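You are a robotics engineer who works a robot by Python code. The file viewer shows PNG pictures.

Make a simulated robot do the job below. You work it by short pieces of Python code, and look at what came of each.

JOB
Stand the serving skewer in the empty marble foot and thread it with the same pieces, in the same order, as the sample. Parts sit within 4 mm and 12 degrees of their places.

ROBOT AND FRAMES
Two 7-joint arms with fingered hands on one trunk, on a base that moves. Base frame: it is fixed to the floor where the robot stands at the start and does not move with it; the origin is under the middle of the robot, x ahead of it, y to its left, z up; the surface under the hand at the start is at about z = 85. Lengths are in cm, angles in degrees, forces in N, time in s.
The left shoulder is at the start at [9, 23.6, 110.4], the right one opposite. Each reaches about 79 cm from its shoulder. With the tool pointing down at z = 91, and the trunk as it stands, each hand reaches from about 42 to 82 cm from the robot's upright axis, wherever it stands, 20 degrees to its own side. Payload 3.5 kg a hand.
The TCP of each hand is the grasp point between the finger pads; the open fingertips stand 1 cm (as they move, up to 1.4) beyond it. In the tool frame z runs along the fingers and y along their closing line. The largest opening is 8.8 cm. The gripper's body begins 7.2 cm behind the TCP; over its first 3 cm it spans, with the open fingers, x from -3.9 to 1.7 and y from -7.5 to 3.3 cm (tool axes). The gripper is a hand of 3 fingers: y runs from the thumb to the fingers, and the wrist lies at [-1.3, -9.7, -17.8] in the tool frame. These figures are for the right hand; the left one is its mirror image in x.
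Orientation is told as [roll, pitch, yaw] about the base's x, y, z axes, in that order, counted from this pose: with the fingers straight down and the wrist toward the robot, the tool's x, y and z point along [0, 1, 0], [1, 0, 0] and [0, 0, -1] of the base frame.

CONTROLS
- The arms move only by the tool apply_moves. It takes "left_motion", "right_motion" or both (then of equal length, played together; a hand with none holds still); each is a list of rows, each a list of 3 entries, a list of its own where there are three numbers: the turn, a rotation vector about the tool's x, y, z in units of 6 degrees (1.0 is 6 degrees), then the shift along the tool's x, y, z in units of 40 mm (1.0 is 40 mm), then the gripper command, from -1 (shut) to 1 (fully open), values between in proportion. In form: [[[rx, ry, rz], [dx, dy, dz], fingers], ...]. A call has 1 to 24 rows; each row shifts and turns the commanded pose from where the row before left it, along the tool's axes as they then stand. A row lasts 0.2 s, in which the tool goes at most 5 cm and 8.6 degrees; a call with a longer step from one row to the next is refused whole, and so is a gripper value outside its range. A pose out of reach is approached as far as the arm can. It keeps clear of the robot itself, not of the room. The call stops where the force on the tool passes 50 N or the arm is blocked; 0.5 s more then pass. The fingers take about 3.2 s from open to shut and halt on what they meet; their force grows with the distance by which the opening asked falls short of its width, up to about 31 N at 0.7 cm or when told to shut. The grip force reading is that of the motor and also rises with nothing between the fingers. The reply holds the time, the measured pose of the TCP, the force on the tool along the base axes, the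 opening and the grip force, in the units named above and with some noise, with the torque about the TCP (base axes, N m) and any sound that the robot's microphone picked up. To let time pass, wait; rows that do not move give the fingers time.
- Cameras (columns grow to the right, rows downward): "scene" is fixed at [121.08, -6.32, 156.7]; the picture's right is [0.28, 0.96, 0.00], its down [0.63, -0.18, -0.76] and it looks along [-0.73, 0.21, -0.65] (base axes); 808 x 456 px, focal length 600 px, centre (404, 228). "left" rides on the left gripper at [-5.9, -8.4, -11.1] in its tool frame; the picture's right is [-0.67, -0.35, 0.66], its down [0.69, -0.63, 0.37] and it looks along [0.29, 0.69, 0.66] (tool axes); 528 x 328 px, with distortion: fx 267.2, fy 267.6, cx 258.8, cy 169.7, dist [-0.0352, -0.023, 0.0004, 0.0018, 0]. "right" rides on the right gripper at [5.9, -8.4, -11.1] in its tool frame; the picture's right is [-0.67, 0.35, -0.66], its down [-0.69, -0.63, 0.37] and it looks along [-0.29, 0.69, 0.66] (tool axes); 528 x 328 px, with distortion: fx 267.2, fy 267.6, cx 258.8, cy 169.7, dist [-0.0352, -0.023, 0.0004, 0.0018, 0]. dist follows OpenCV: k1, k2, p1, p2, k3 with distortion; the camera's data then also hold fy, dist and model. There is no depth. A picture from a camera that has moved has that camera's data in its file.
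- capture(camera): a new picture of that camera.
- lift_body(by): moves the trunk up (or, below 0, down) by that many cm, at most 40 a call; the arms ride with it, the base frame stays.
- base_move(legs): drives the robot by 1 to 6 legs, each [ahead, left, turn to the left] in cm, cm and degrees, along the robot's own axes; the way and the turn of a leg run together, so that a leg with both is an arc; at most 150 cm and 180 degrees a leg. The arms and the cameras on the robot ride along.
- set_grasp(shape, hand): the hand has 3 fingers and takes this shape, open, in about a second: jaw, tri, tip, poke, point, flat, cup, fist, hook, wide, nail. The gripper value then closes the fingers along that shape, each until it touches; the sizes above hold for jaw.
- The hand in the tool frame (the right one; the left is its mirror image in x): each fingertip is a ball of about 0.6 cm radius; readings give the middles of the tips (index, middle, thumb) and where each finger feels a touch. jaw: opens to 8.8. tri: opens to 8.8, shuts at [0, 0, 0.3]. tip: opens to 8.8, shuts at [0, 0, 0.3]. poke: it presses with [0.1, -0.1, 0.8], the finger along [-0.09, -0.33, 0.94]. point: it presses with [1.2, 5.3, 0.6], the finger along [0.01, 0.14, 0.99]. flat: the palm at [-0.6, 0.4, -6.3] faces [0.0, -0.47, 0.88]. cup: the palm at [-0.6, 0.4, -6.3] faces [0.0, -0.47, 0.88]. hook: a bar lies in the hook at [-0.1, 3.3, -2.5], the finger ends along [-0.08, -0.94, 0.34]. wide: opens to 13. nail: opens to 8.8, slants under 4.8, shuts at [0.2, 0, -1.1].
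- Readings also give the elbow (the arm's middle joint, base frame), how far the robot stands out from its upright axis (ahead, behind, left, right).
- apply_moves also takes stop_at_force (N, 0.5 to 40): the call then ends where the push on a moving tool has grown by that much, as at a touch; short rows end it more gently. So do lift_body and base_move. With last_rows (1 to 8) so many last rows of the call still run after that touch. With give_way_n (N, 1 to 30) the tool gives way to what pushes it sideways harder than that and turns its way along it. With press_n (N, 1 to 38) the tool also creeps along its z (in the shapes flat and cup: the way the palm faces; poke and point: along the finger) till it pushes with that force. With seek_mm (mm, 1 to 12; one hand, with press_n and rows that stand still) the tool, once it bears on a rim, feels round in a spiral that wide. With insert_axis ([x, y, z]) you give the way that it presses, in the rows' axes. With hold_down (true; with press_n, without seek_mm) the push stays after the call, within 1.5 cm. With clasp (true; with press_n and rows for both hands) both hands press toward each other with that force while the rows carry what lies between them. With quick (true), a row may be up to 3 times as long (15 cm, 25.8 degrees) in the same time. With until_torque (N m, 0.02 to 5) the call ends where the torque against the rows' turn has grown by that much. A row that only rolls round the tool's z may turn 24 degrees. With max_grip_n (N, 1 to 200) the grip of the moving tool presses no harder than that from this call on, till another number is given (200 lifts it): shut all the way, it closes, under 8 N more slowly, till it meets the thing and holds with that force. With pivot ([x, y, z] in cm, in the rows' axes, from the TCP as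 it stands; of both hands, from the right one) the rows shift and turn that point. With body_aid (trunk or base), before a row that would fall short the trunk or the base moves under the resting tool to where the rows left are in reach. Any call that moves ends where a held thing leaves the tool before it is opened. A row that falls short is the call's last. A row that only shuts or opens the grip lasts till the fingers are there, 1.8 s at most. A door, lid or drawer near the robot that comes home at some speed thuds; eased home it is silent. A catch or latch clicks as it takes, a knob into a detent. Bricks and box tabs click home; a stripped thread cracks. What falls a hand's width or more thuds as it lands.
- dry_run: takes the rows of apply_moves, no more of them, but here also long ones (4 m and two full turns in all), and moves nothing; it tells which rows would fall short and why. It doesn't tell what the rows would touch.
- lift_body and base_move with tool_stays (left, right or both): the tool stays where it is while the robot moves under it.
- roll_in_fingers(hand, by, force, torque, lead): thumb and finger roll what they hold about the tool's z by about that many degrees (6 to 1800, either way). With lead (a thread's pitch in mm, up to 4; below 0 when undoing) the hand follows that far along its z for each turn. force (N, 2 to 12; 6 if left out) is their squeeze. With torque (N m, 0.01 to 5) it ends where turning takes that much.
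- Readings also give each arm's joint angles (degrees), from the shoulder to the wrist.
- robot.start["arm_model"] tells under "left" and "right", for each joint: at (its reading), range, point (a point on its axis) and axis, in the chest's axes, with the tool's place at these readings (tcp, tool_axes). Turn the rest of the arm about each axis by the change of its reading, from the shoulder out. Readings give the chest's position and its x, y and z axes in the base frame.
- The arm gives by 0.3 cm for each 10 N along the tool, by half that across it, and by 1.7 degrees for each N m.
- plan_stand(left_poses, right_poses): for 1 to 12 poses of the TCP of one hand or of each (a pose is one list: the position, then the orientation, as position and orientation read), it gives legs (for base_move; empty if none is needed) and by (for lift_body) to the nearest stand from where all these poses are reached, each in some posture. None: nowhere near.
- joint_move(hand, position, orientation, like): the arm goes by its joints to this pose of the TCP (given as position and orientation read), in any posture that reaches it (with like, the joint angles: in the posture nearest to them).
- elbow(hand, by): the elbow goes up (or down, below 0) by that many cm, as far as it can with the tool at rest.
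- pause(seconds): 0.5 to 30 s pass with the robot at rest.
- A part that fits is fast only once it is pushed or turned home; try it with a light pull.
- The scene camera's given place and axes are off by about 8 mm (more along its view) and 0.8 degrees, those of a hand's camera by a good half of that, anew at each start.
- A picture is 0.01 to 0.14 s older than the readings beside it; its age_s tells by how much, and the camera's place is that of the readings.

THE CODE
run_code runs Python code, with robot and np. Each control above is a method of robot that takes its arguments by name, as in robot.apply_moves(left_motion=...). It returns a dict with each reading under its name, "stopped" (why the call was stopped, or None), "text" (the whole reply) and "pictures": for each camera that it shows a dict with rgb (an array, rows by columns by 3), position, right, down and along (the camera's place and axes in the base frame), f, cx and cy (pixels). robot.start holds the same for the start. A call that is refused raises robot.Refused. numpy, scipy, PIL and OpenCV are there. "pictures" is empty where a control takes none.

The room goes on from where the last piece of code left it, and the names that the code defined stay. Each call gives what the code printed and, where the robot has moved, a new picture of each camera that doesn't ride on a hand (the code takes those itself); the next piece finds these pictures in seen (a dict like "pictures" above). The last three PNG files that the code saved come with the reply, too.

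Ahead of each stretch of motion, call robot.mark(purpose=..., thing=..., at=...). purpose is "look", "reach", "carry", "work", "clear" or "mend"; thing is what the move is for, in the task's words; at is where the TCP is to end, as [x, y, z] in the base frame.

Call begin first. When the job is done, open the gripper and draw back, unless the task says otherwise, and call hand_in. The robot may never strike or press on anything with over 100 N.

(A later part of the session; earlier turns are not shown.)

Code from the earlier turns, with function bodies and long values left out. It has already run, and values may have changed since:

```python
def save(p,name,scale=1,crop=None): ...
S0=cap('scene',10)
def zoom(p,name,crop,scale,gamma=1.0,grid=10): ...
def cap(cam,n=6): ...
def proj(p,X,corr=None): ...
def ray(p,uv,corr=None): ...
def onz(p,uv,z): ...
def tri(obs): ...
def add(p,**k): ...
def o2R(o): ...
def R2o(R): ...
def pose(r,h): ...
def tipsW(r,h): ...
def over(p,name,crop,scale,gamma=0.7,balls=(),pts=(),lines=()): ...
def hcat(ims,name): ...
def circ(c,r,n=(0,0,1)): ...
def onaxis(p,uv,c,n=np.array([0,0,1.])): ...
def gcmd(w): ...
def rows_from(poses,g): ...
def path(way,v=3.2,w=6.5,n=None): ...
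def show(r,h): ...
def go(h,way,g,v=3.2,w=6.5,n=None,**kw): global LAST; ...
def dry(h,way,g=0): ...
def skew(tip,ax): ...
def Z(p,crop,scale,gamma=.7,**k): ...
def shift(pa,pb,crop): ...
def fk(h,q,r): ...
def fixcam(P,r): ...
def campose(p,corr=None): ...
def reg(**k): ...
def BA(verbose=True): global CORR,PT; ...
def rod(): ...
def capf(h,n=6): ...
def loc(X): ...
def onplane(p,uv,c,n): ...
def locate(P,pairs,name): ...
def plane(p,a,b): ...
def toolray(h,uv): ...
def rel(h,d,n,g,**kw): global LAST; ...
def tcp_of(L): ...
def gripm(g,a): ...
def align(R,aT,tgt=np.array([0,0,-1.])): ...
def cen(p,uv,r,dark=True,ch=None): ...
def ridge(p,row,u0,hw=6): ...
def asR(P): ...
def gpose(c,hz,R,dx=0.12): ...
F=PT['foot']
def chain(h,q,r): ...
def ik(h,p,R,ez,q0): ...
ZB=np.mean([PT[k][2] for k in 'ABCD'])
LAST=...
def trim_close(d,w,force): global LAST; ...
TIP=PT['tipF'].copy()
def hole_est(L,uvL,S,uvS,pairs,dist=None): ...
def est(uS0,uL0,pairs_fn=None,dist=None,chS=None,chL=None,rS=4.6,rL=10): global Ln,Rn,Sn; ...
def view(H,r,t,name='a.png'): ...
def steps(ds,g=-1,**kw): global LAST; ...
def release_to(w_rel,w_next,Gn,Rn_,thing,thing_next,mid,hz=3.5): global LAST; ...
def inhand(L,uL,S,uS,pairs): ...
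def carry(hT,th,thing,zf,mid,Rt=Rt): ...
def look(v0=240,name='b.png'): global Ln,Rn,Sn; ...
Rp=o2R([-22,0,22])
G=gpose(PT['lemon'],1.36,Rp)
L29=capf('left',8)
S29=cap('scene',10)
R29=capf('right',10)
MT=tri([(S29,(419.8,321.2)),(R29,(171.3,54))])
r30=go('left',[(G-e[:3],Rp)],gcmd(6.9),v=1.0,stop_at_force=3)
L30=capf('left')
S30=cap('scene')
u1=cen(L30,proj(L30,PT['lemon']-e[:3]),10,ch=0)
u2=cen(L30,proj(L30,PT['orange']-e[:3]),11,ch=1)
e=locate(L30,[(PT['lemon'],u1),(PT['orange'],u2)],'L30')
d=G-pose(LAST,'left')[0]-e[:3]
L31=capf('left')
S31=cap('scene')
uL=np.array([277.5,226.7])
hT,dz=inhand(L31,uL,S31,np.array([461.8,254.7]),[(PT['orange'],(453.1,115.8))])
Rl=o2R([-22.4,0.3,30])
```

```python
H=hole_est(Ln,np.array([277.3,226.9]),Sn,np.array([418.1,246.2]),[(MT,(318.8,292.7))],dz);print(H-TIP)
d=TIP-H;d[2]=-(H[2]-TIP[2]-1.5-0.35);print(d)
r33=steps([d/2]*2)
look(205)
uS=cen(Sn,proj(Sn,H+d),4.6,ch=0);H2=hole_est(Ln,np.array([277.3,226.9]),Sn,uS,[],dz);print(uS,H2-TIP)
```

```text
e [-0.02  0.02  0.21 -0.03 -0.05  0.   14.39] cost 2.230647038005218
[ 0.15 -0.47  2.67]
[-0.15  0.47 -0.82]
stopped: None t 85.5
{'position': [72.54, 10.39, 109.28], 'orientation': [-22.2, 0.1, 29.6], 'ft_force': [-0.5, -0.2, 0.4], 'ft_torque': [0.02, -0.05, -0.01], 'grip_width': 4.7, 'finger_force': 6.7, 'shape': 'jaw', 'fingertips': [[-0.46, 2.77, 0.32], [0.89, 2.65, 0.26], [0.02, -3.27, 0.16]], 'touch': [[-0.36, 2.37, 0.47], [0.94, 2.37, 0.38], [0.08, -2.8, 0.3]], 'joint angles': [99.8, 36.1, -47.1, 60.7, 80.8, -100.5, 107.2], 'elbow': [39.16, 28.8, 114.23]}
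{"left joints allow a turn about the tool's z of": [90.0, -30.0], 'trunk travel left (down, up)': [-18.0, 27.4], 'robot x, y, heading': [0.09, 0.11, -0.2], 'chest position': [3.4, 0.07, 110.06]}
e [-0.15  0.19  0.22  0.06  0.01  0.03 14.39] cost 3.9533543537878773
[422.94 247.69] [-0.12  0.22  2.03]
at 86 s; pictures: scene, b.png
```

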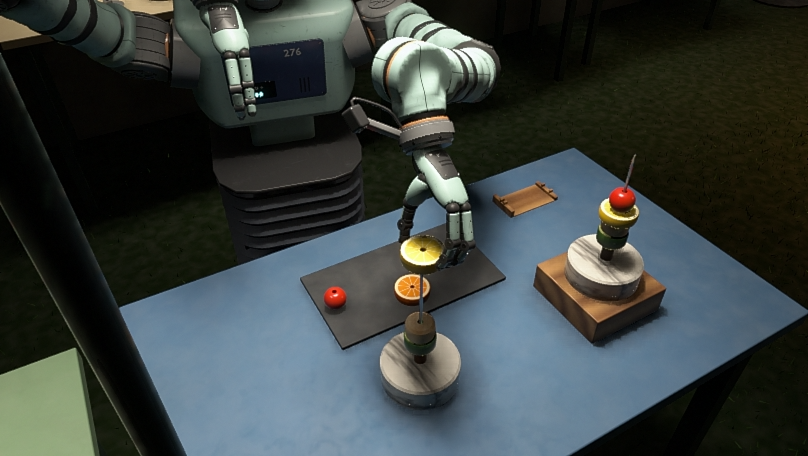

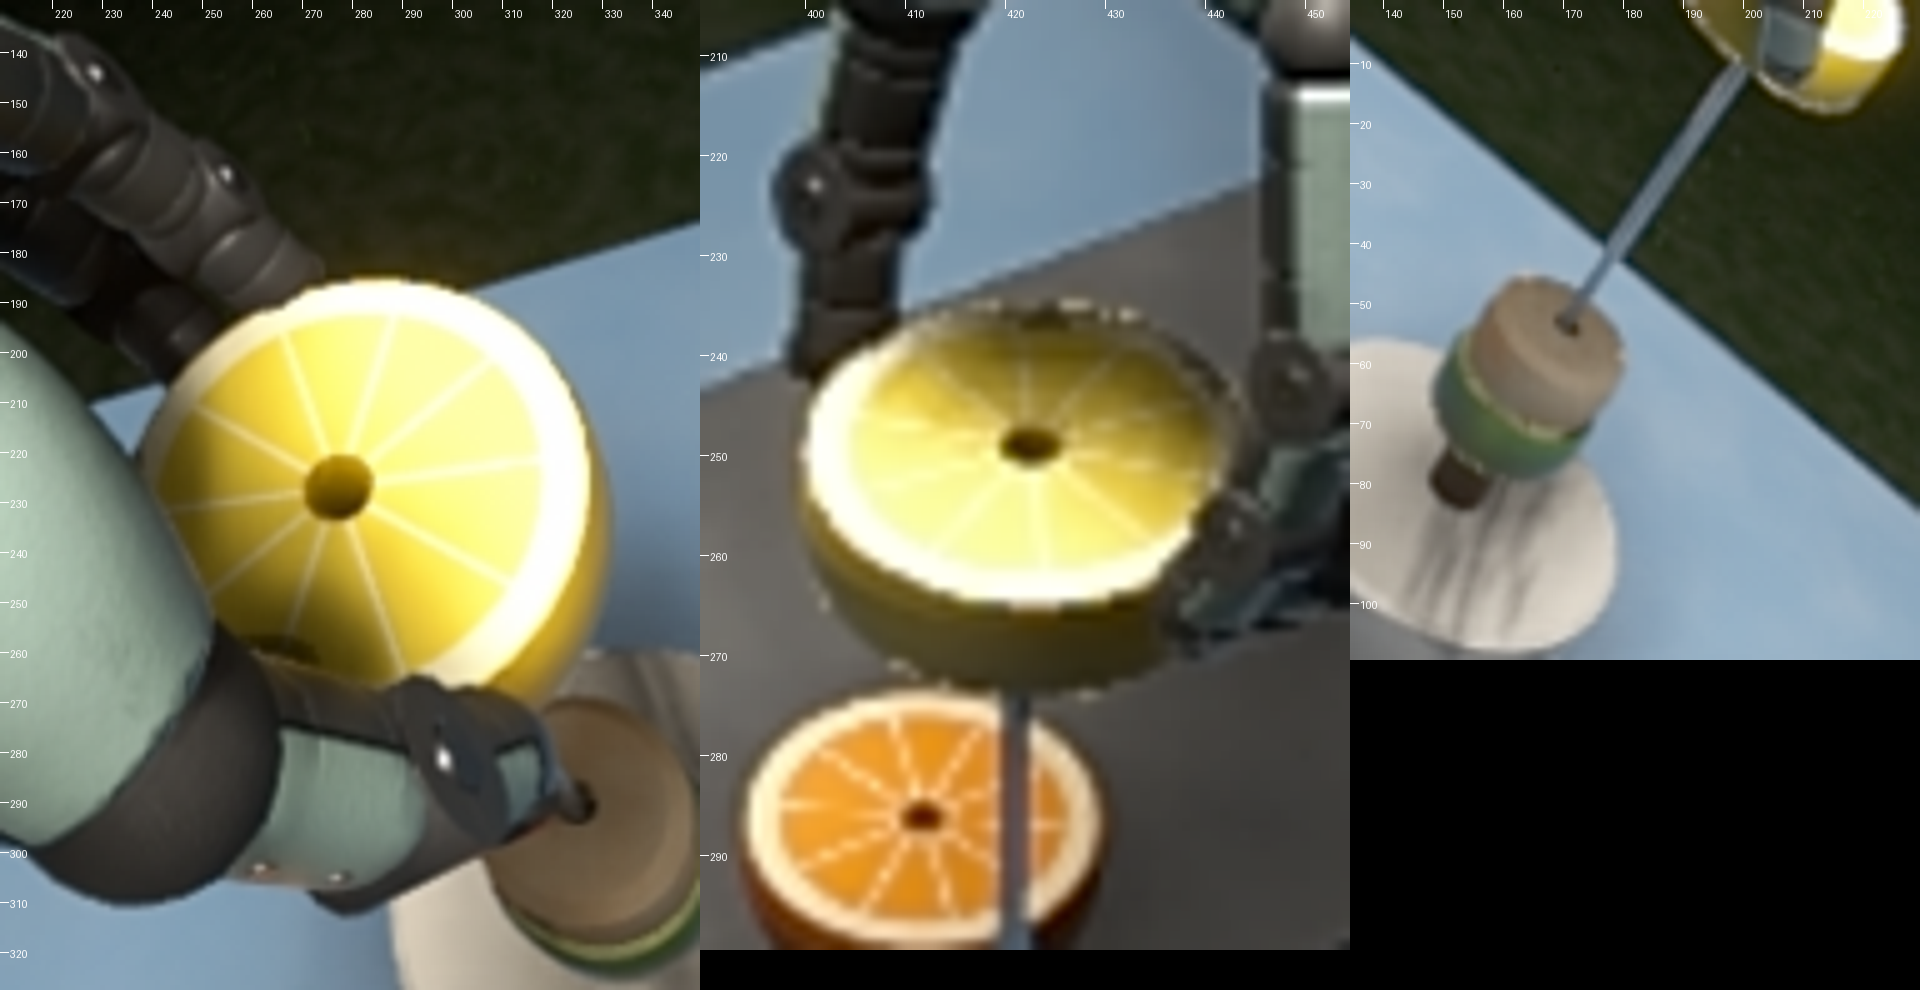

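```python
H2=hole_est(Ln,np.array([277.3,226.9]),Sn,np.array([422.6,249.0]),[(MT,(324.6,289.9))],dz);d=TIP-H2;print(-d)
assert np.linalg.norm(d[:2])<0.3
r34=steps([[d[0]*.8,d[1]*.8,-0.15],[0,0,-0.3]]+[[0,0,-0.45]]*6,stop_at_force=2.5)
look(235)
```

```text
e [-0.02  0.12  0.18  0.07 -0.04  0.01 14.39] cost 2.0005767348324817
[0.03 0.14 1.98]
stopped: None t 88.2
{'position': [72.19, 10.32, 106.2], 'orientation': [-22.2, 0.2, 29.6], 'ft_force': [0.0, -0.2, -0.9], 'ft_torque': [0.01, 0.0, 0.01], 'grip_width': 4.7, 'finger_force': 6.9, 'shape': 'jaw', 'fingertips': [[-0.46, 2.77, 0.32], [0.89, 2.65, 0.26], [0.02, -3.27, 0.16]], 'touch': [[-0.32, 2.35, 0.36], [0.92, 2.28, 0.28], [0.17, -2.83, 0.31]], 'joint angles': [95.8, 36.8, -47.8, 65.1, 78.7, -98.8, 109.4], 'elbow': [39.0, 29.65, 112.5]}
{"left joints allow a turn about the tool's z of": [100.0, -40.0], 'trunk travel left (down, up)': [-18.0, 27.4], 'robot x, y, heading': [0.09, 0.11, -0.2], 'chest position': [3.4, 0.05, 110.06]}
at 88 s; pictures: scene, b.png
```

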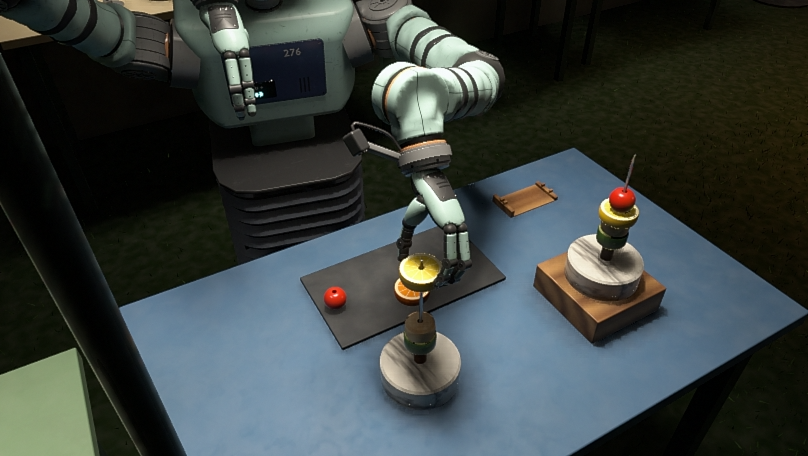

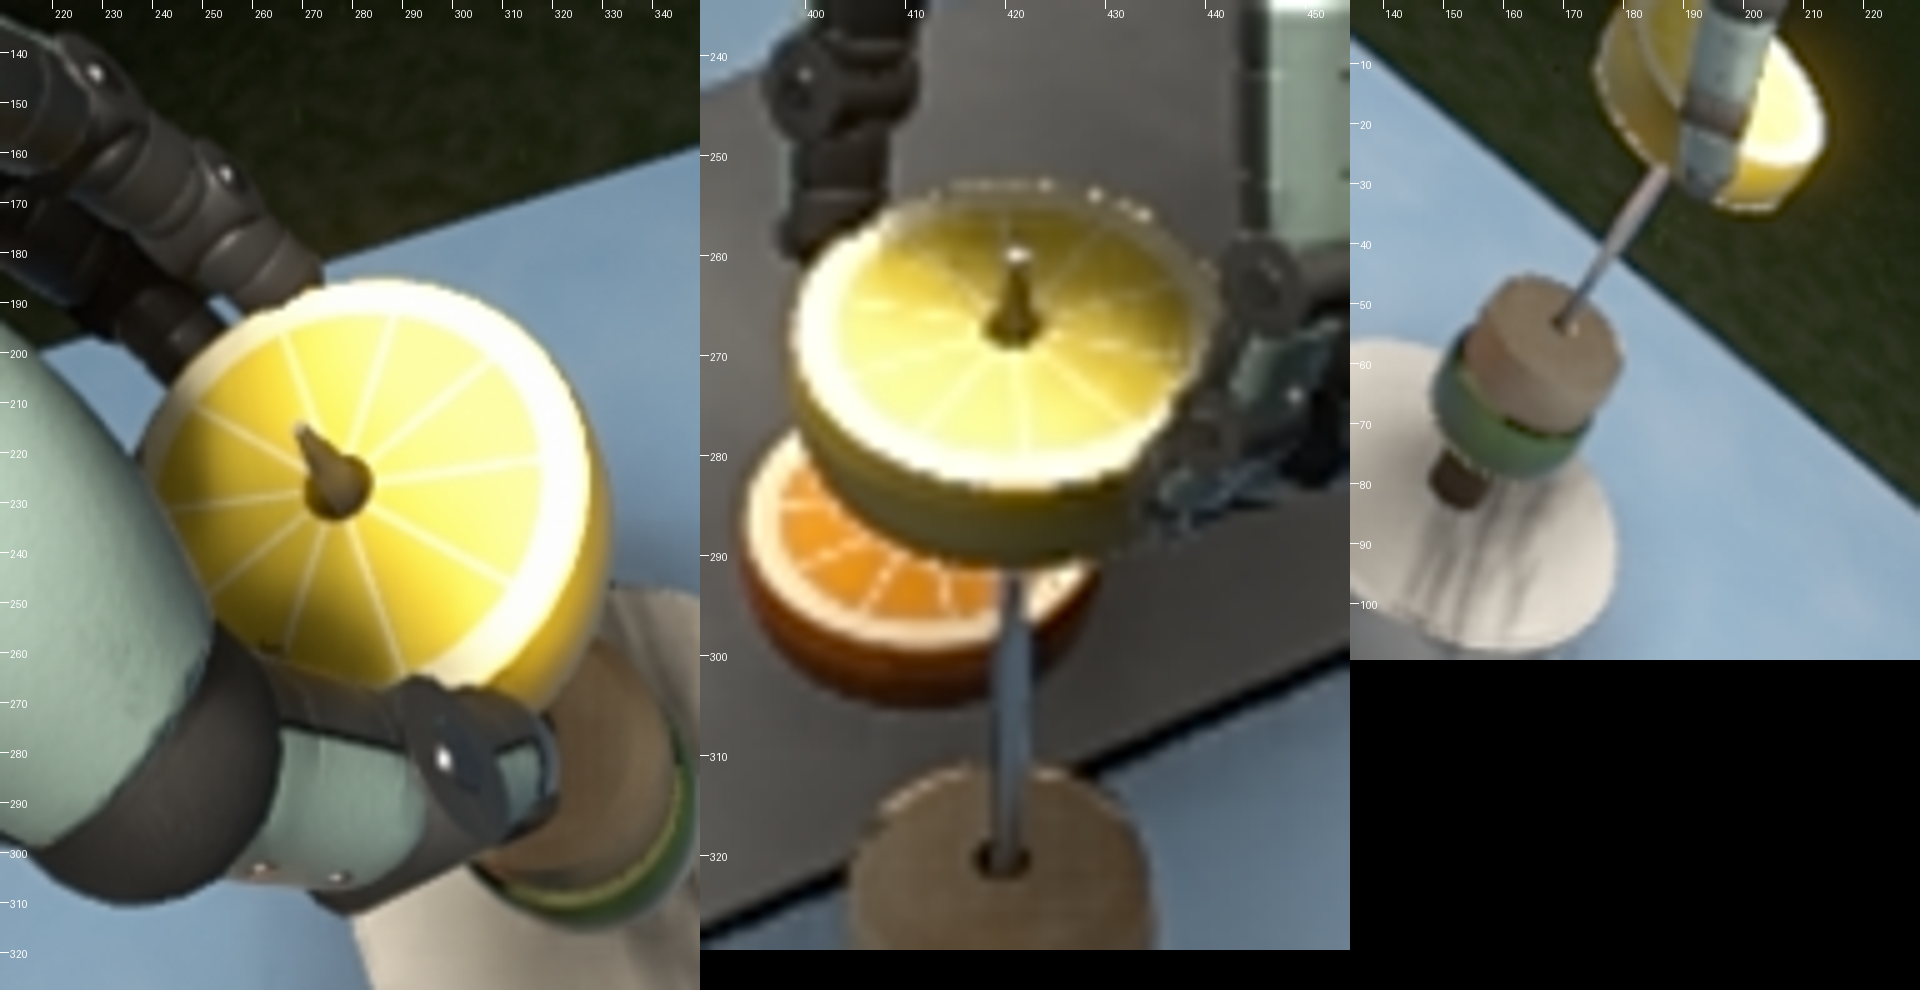

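```python
r35=steps([[0.09,0,-0.5]]*2+[[0,0,-0.5]]*13+[[0,0,-0.3],[0,0,-0.15]],stop_at_force=4)
look(270)
```

```text
stopped: None t 92.1
{'position': [72.46, 10.58, 98.07], 'orientation': [-22.2, 0.2, 29.6], 'ft_force': [0.0, -0.7, 1.9], 'ft_torque': [-0.05, 0.01, 0.02], 'grip_width': 4.7, 'finger_force': 6.8, 'shape': 'jaw', 'fingertips': [[-0.46, 2.77, 0.32], [0.89, 2.65, 0.26], [0.02, -3.27, 0.16]], 'touch': [[-0.37, 2.41, 0.38], [0.81, 2.33, 0.32], [0.17, -2.92, 0.18]], 'joint angles': [87.5, 36.3, -49.8, 68.3, 70.9, -91.0, 109.8], 'elbow': [38.4, 30.87, 108.06]}
{"left joints allow a turn about the tool's z of": [100.0, -40.0], 'trunk travel left (down, up)': [-18.0, 27.4], 'robot x, y, heading': [0.09, 0.11, -0.2], 'chest position': [3.35, 0.04, 110.06]}
at 92 s; pictures: scene, b.png
```

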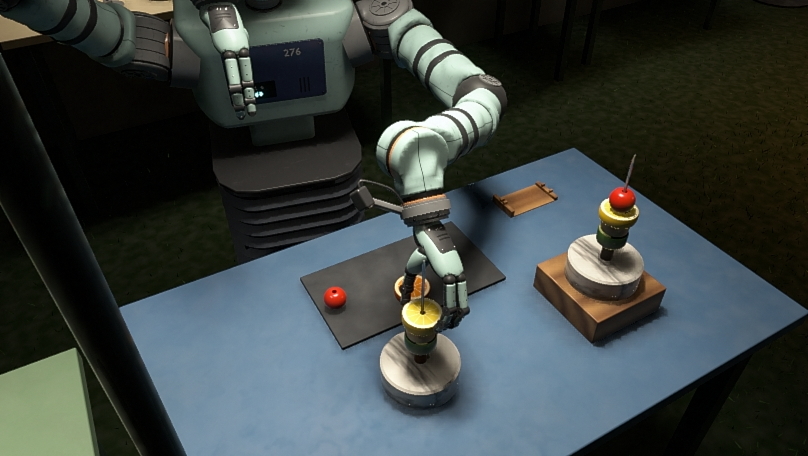

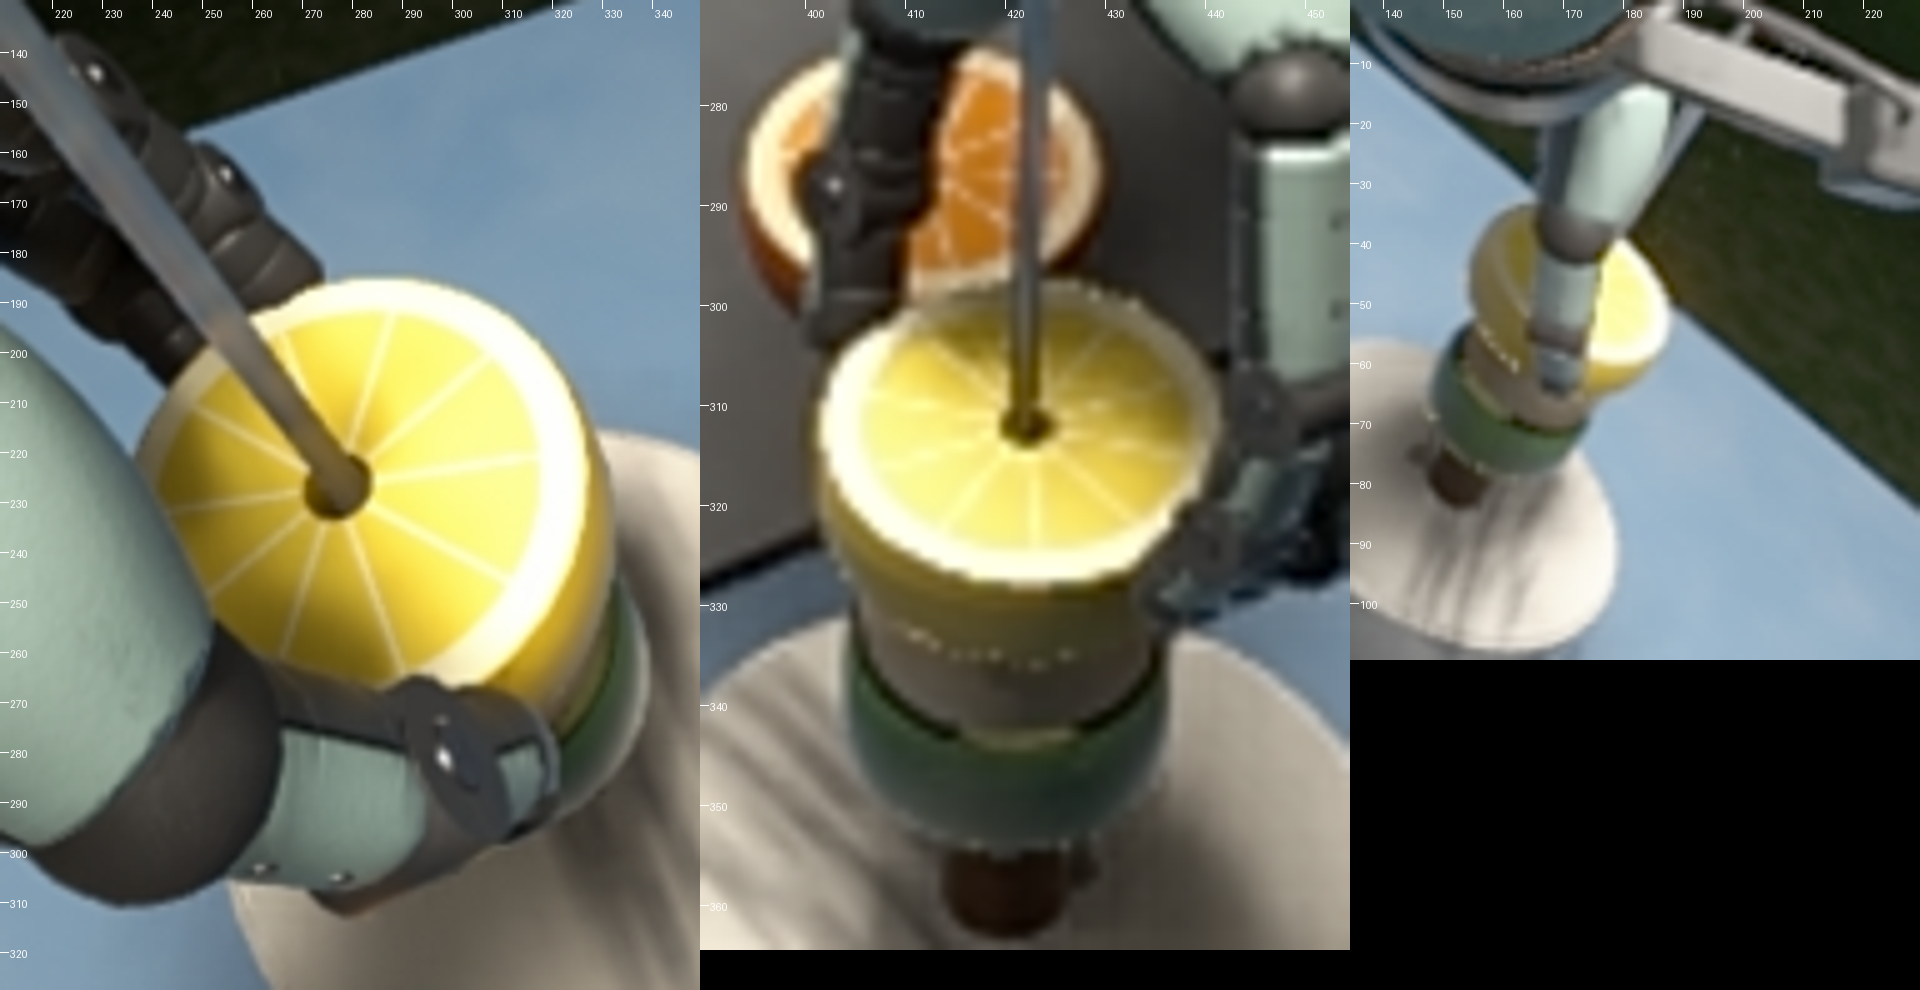

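```python
Rp=o2R([-24,0,22]);G=gpose(PT['tom'],87.66-ZB,Rp);print(G)
r36=release_to(6.7,5.0,G,Rp,'lemon slice','cherry tomato',(63,12.5,98),hz=3.8)
L36=capf('left',8);S36=cap('scene',10);R36=capf('right',10)
Z(L36,(0,0,528,328),3,.9,pts=[PT[k] for k in('tom','A','B')]).save('a.png')
hcat([Z(S36,(390,245,450,375),8,.8,pts=[TIP]),Z(R36,(130,0,220,110),9,.8,pts=[TIP])],'b.png')
```

```text
[56.1   1.32 87.66]
opened 6.7 None None
stopped: None t 96.6
{'position': [56.22, 1.29, 91.49], 'orientation': [-24.1, 0.1, 22.0], 'ft_force': [-0.1, -0.3, 0.1], 'ft_torque': [0.01, 0.0, 0.03], 'grip_width': 4.96, 'finger_force': 0.1, 'shape': 'jaw', 'fingertips': [[-0.5, 3.11, 0.35], [0.94, 3.11, 0.2], [0.01, -3.18, 0.29]], 'joint angles': [77.1, 37.8, -57.6, 108.0, 69.4, -106.9, 142.1], 'elbow': [36.3, 33.22, 102.5]}
{"left joints allow a turn about the tool's z of": [70.0, -20.0], 'trunk travel left (down, up)': [-18.0, 27.4], 'robot x, y, heading': [0.09, 0.11, -0.2], 'chest position': [3.41, 0.09, 110.06]}
target [56.1   1.32 91.46] [-24.   0.  22.]
at 97 s; pictures: scene, a.png, b.png
```

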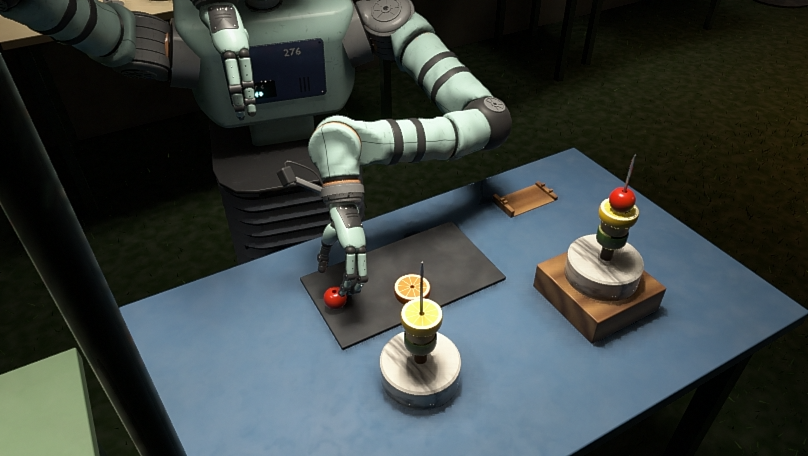

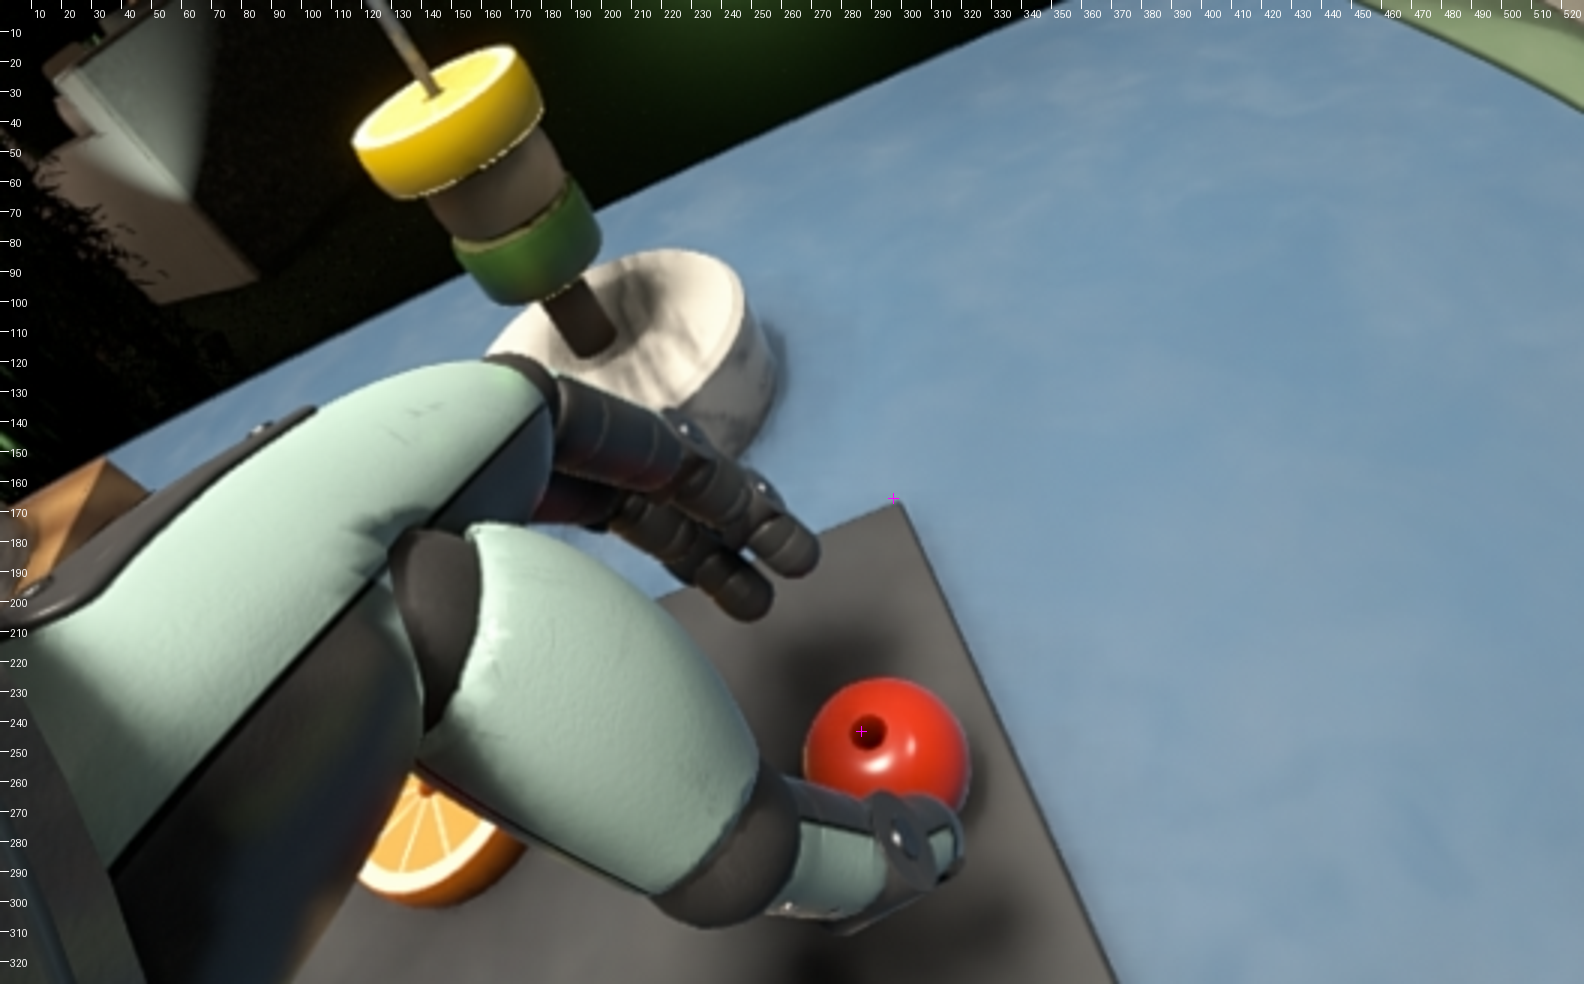

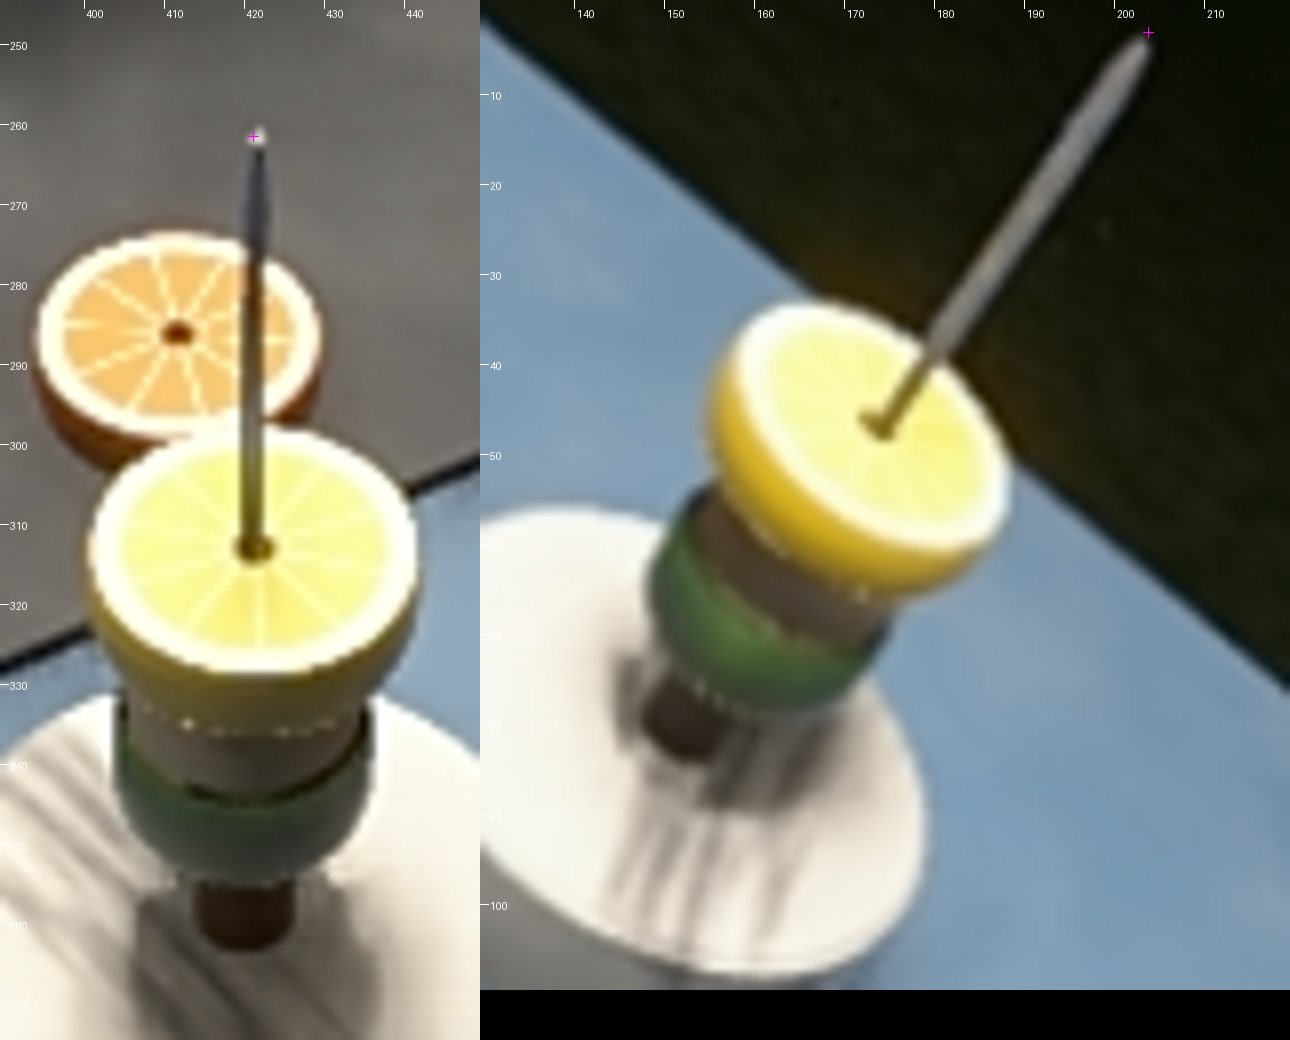

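```python
LT=tri([(S36,(421.2,312.9)),(R36,(173.5,46.8))]);print('lemon top',LT-F)
TIP=PT['tipF']+[0.02,0.07,0]
e=locate(L36,[(PT['tom'],(289,243.7)),(PT['B'],(299.7,166.2)),(PT['orange'],(142.3,260.5)),(PT['p2'],(35,152))],'L36')
r37=go('left',[(G-e[:3],Rp)],gcmd(5.0),v=1.2)
L37=capf('left');S37=cap('scene');R37=capf('right')
tc=PT['tom']-[0,0,1.55]
hcat([Z(L37,(200,110,380,328),4,.9,pts=[PT[k]-e[:3] for k in('tom','B')],balls=[(tc-e[:3],1.72)]),Z(S37,(300,250,385,330),8,.8,balls=[(x+e[:3],.55) for x in tipsW(r37,'left')]),Z(S0,(315,275,355,315),12,.8,balls=[(tc,1.72)],pts=[PT['tom']])],'a.png')
print(proj(L37,PT['tom']-e[:3]),proj(L37,PT['B']-e[:3]))
```

```text
lemon top [-0.1   0.05  9.2 ]
L36 [ 0.02  0.09  0.01  0.1  -0.13  0.24] 0.674712713511127
stopped: None t 98.1
{'position': [56.08, 1.14, 87.63], 'orientation': [-23.6, 0.0, 22.1], 'ft_force': [-0.2, 0.9, 0.2], 'ft_torque': [0.02, -0.02, -0.03], 'grip_width': 4.96, 'finger_force': 0.0, 'shape': 'jaw', 'fingertips': [[-0.5, 3.11, 0.35], [0.94, 3.11, 0.2], [0.01, -3.18, 0.29]], 'joint angles': [73.3, 36.0, -60.2, 106.6, 62.7, -103.6, 141.3], 'elbow': [35.99, 32.76, 100.28]}
{"left joints allow a turn about the tool's z of": [80.0, -30.0], 'trunk travel left (down, up)': [-18.0, 27.4], 'robot x, y, heading': [0.09, 0.11, -0.2], 'chest position': [3.41, 0.09, 110.06]}
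target [56.08  1.23 87.65] [-24.   0.  22.]
[265.32 209.91] [285.56 134.27]
at 98 s; pictures: scene, a.png
```

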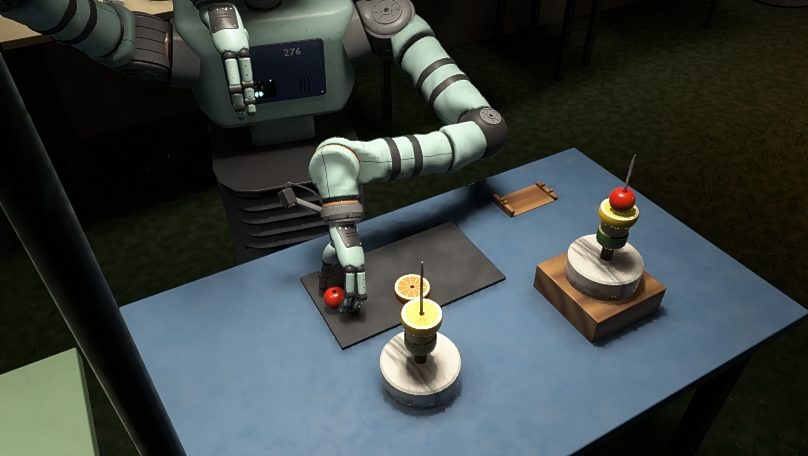

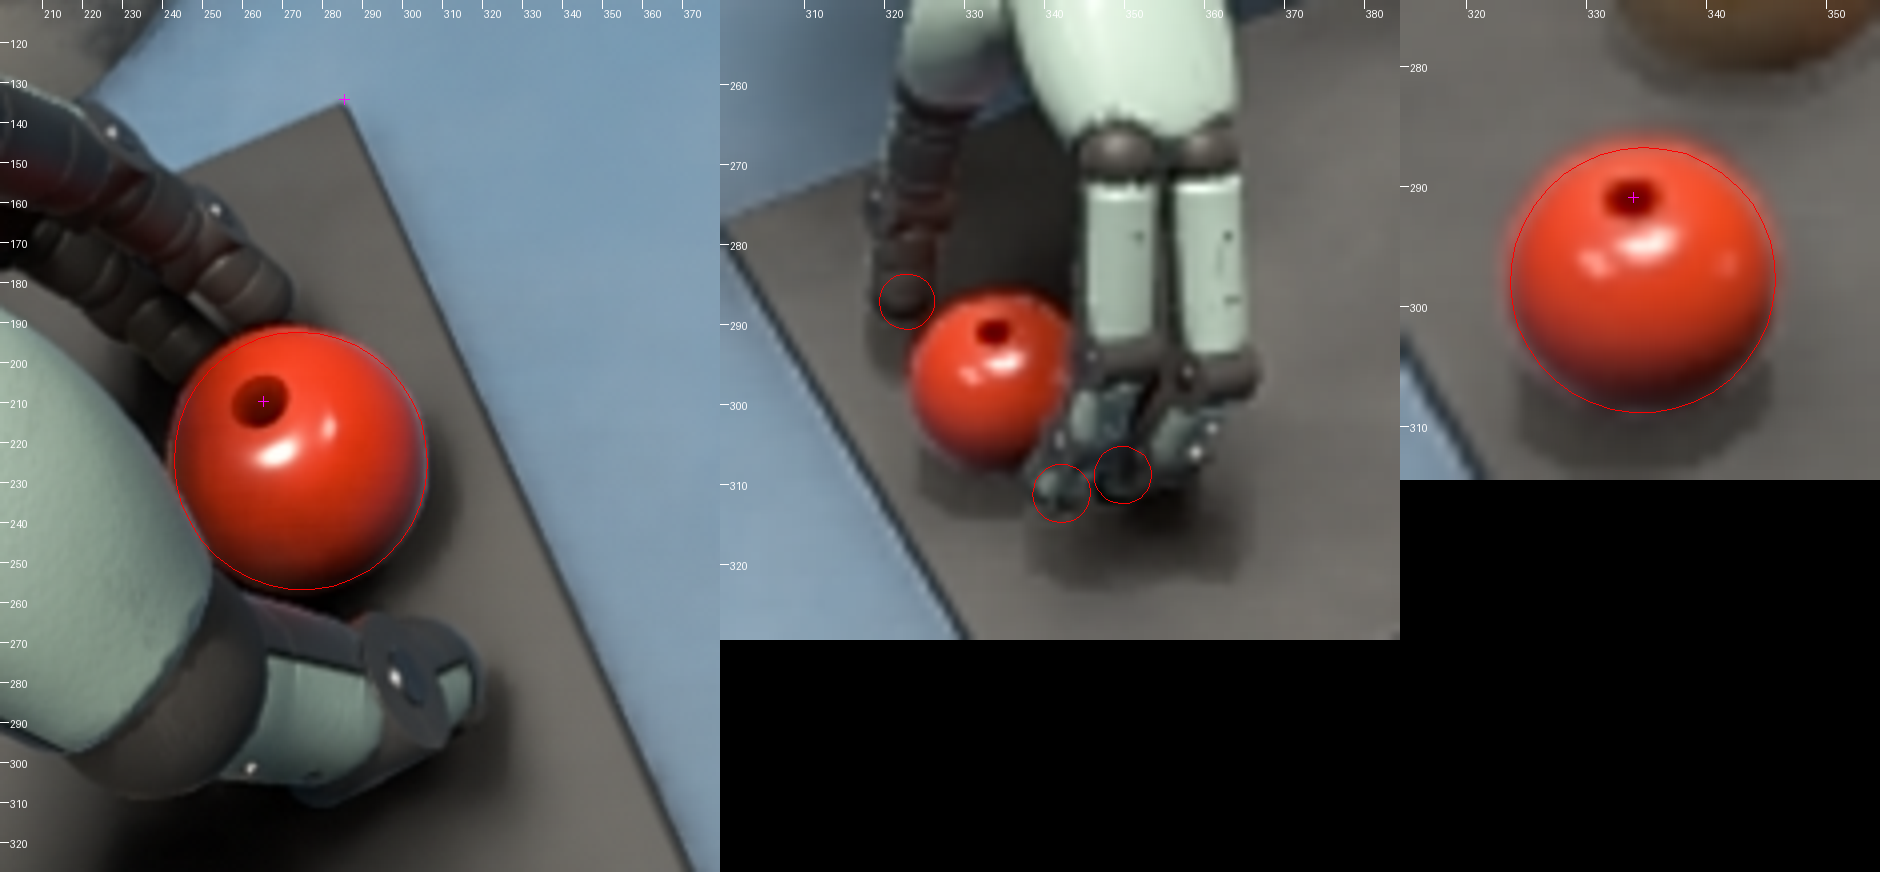

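```python
e=locate(L37,[(PT['tom'],(264.4,209.7)),(PT['B'],(285.3,134))],'L37')
r38=trim_close(G+[0,0,0.04]-pose(LAST,'left')[0]-e[:3],5.0,6)
L38=capf('left');S38=cap('scene')
hcat([Z(L37,(220,120,340,310),5,.9),Z(L38,(220,120,340,310),5,.9),Z(S38,(310,270,365,325),12,.8)],'a.png')
```

```text
L37 [ 0.01  0.04 -0.02  0.02  0.    0.04] 0.17951951215070494
trim [0.   0.13 0.09]
stopped: None t 100.3
{'position': [55.95, 1.2, 87.56], 'orientation': [-23.6, 0.0, 22.0], 'ft_force': [0.3, -1.4, 0.2], 'mean force': [0.11, -0.18, 0.1], 'ft_torque': [-0.03, -0.01, 0.02], 'grip_width': 2.87, 'finger_force': 4.4, 'shape': 'jaw', 'fingertips': [[-0.52, 1.97, 0.48], [0.87, 1.9, 0.31], [-0.06, -2.27, 0.23]], 'touch': [[-0.33, 1.54, 0.33], [0.76, 1.52, 0.42], [0.09, -1.79, 0.28]], 'joint angles': [73.3, 36.2, -60.1, 106.9, 62.8, -103.7, 141.4], 'elbow': [35.84, 32.75, 100.26]}
{"left joints allow a turn about the tool's z of": [80.0, -30.0], 'trunk travel left (down, up)': [-18.0, 27.4], 'robot x, y, heading': [0.09, 0.11, -0.2], 'chest position': [3.41, 0.09, 110.06]}
at 100 s; pictures: scene, a.png
```

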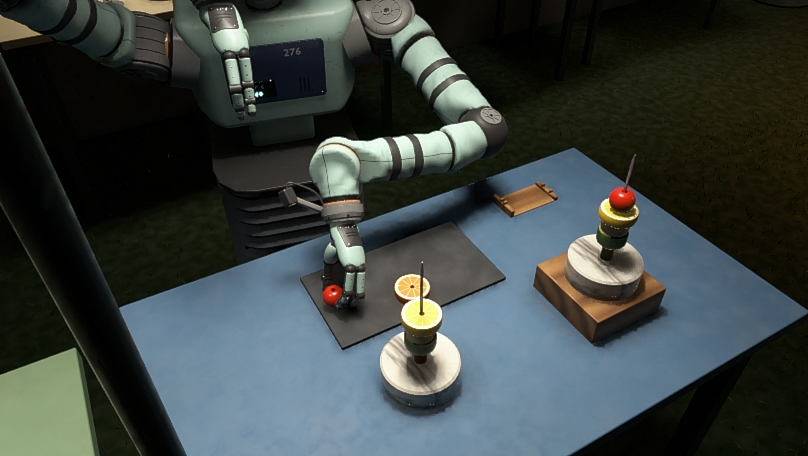

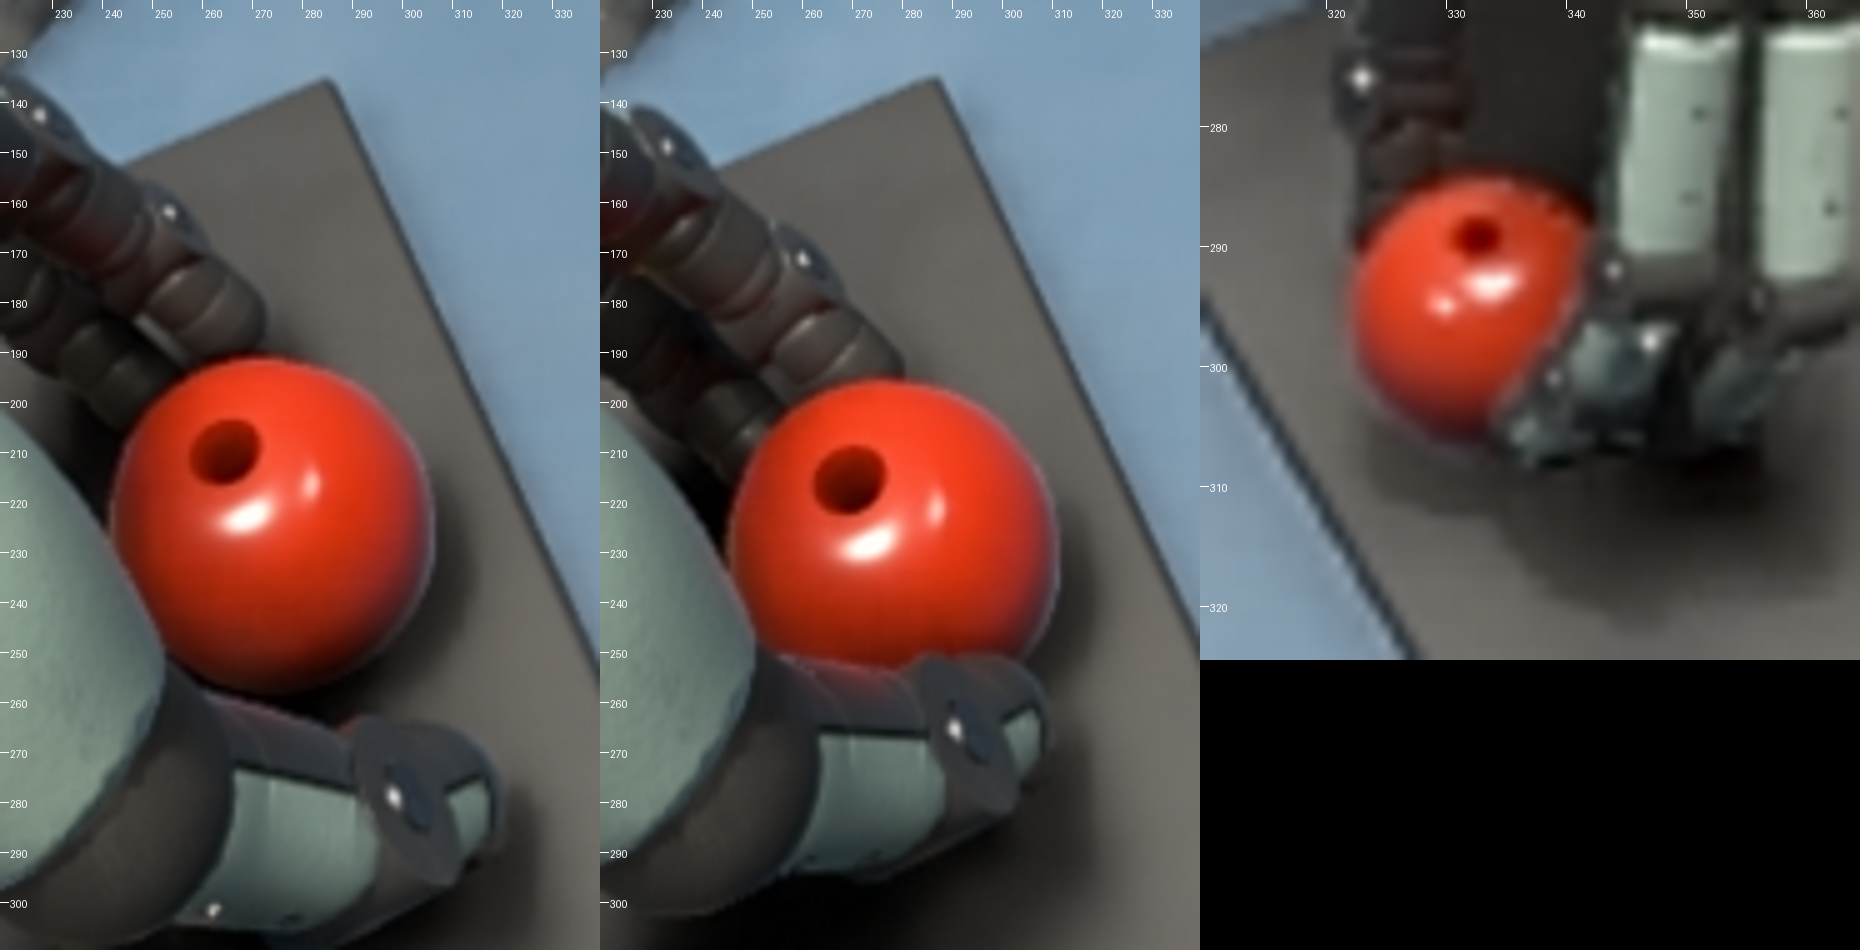

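```python
hT,dz=inhand(L38,np.array([269.5,215.6]),S38,np.array([332.6,289.1]),[(PT['B'],(286.9,133.8))])
Rl=o2R([-23.7,0,30])
r39=carry(hT,3.1,'cherry tomato',LT[2]+3.1,(62.5,6,107.5),Rl)
look(205)
```

```text
ih [ 0.07  0.12  0.1   0.03 -0.04  0.03] 0.11814990731477337
hole [55.67  1.18 89.06] 13.312909648354811 [-0.55 -0.38 -1.27]
stopped: None t 103.9
{'position': [72.47, 10.65, 110.64], 'orientation': [-24.0, 0.0, 30.1], 'ft_force': [0.7, -0.6, -0.6], 'ft_torque': [0.02, -0.01, 0.01], 'grip_width': 2.64, 'finger_force': 5.8, 'shape': 'jaw', 'fingertips': [[-0.61, 1.95, 0.43], [0.91, 1.91, 0.31], [-0.08, -2.24, 0.32]], 'touch': [[-0.43, 1.57, 0.31], [0.69, 1.47, 0.42], [0.14, -1.77, 0.28]], 'joint angles': [99.7, 36.3, -44.8, 61.3, 80.2, -101.4, 108.2], 'elbow': [38.76, 28.92, 114.7]}
{"left joints allow a turn about the tool's z of": [100.0, -30.0], 'trunk travel left (down, up)': [-18.0, 27.4], 'robot x, y, heading': [0.09, 0.11, -0.2], 'chest position': [3.46, 0.1, 110.06]}
target [ 72.55  10.38 110.5 ] [-23.7   0.   30. ]
at 104 s; pictures: scene, b.png
```

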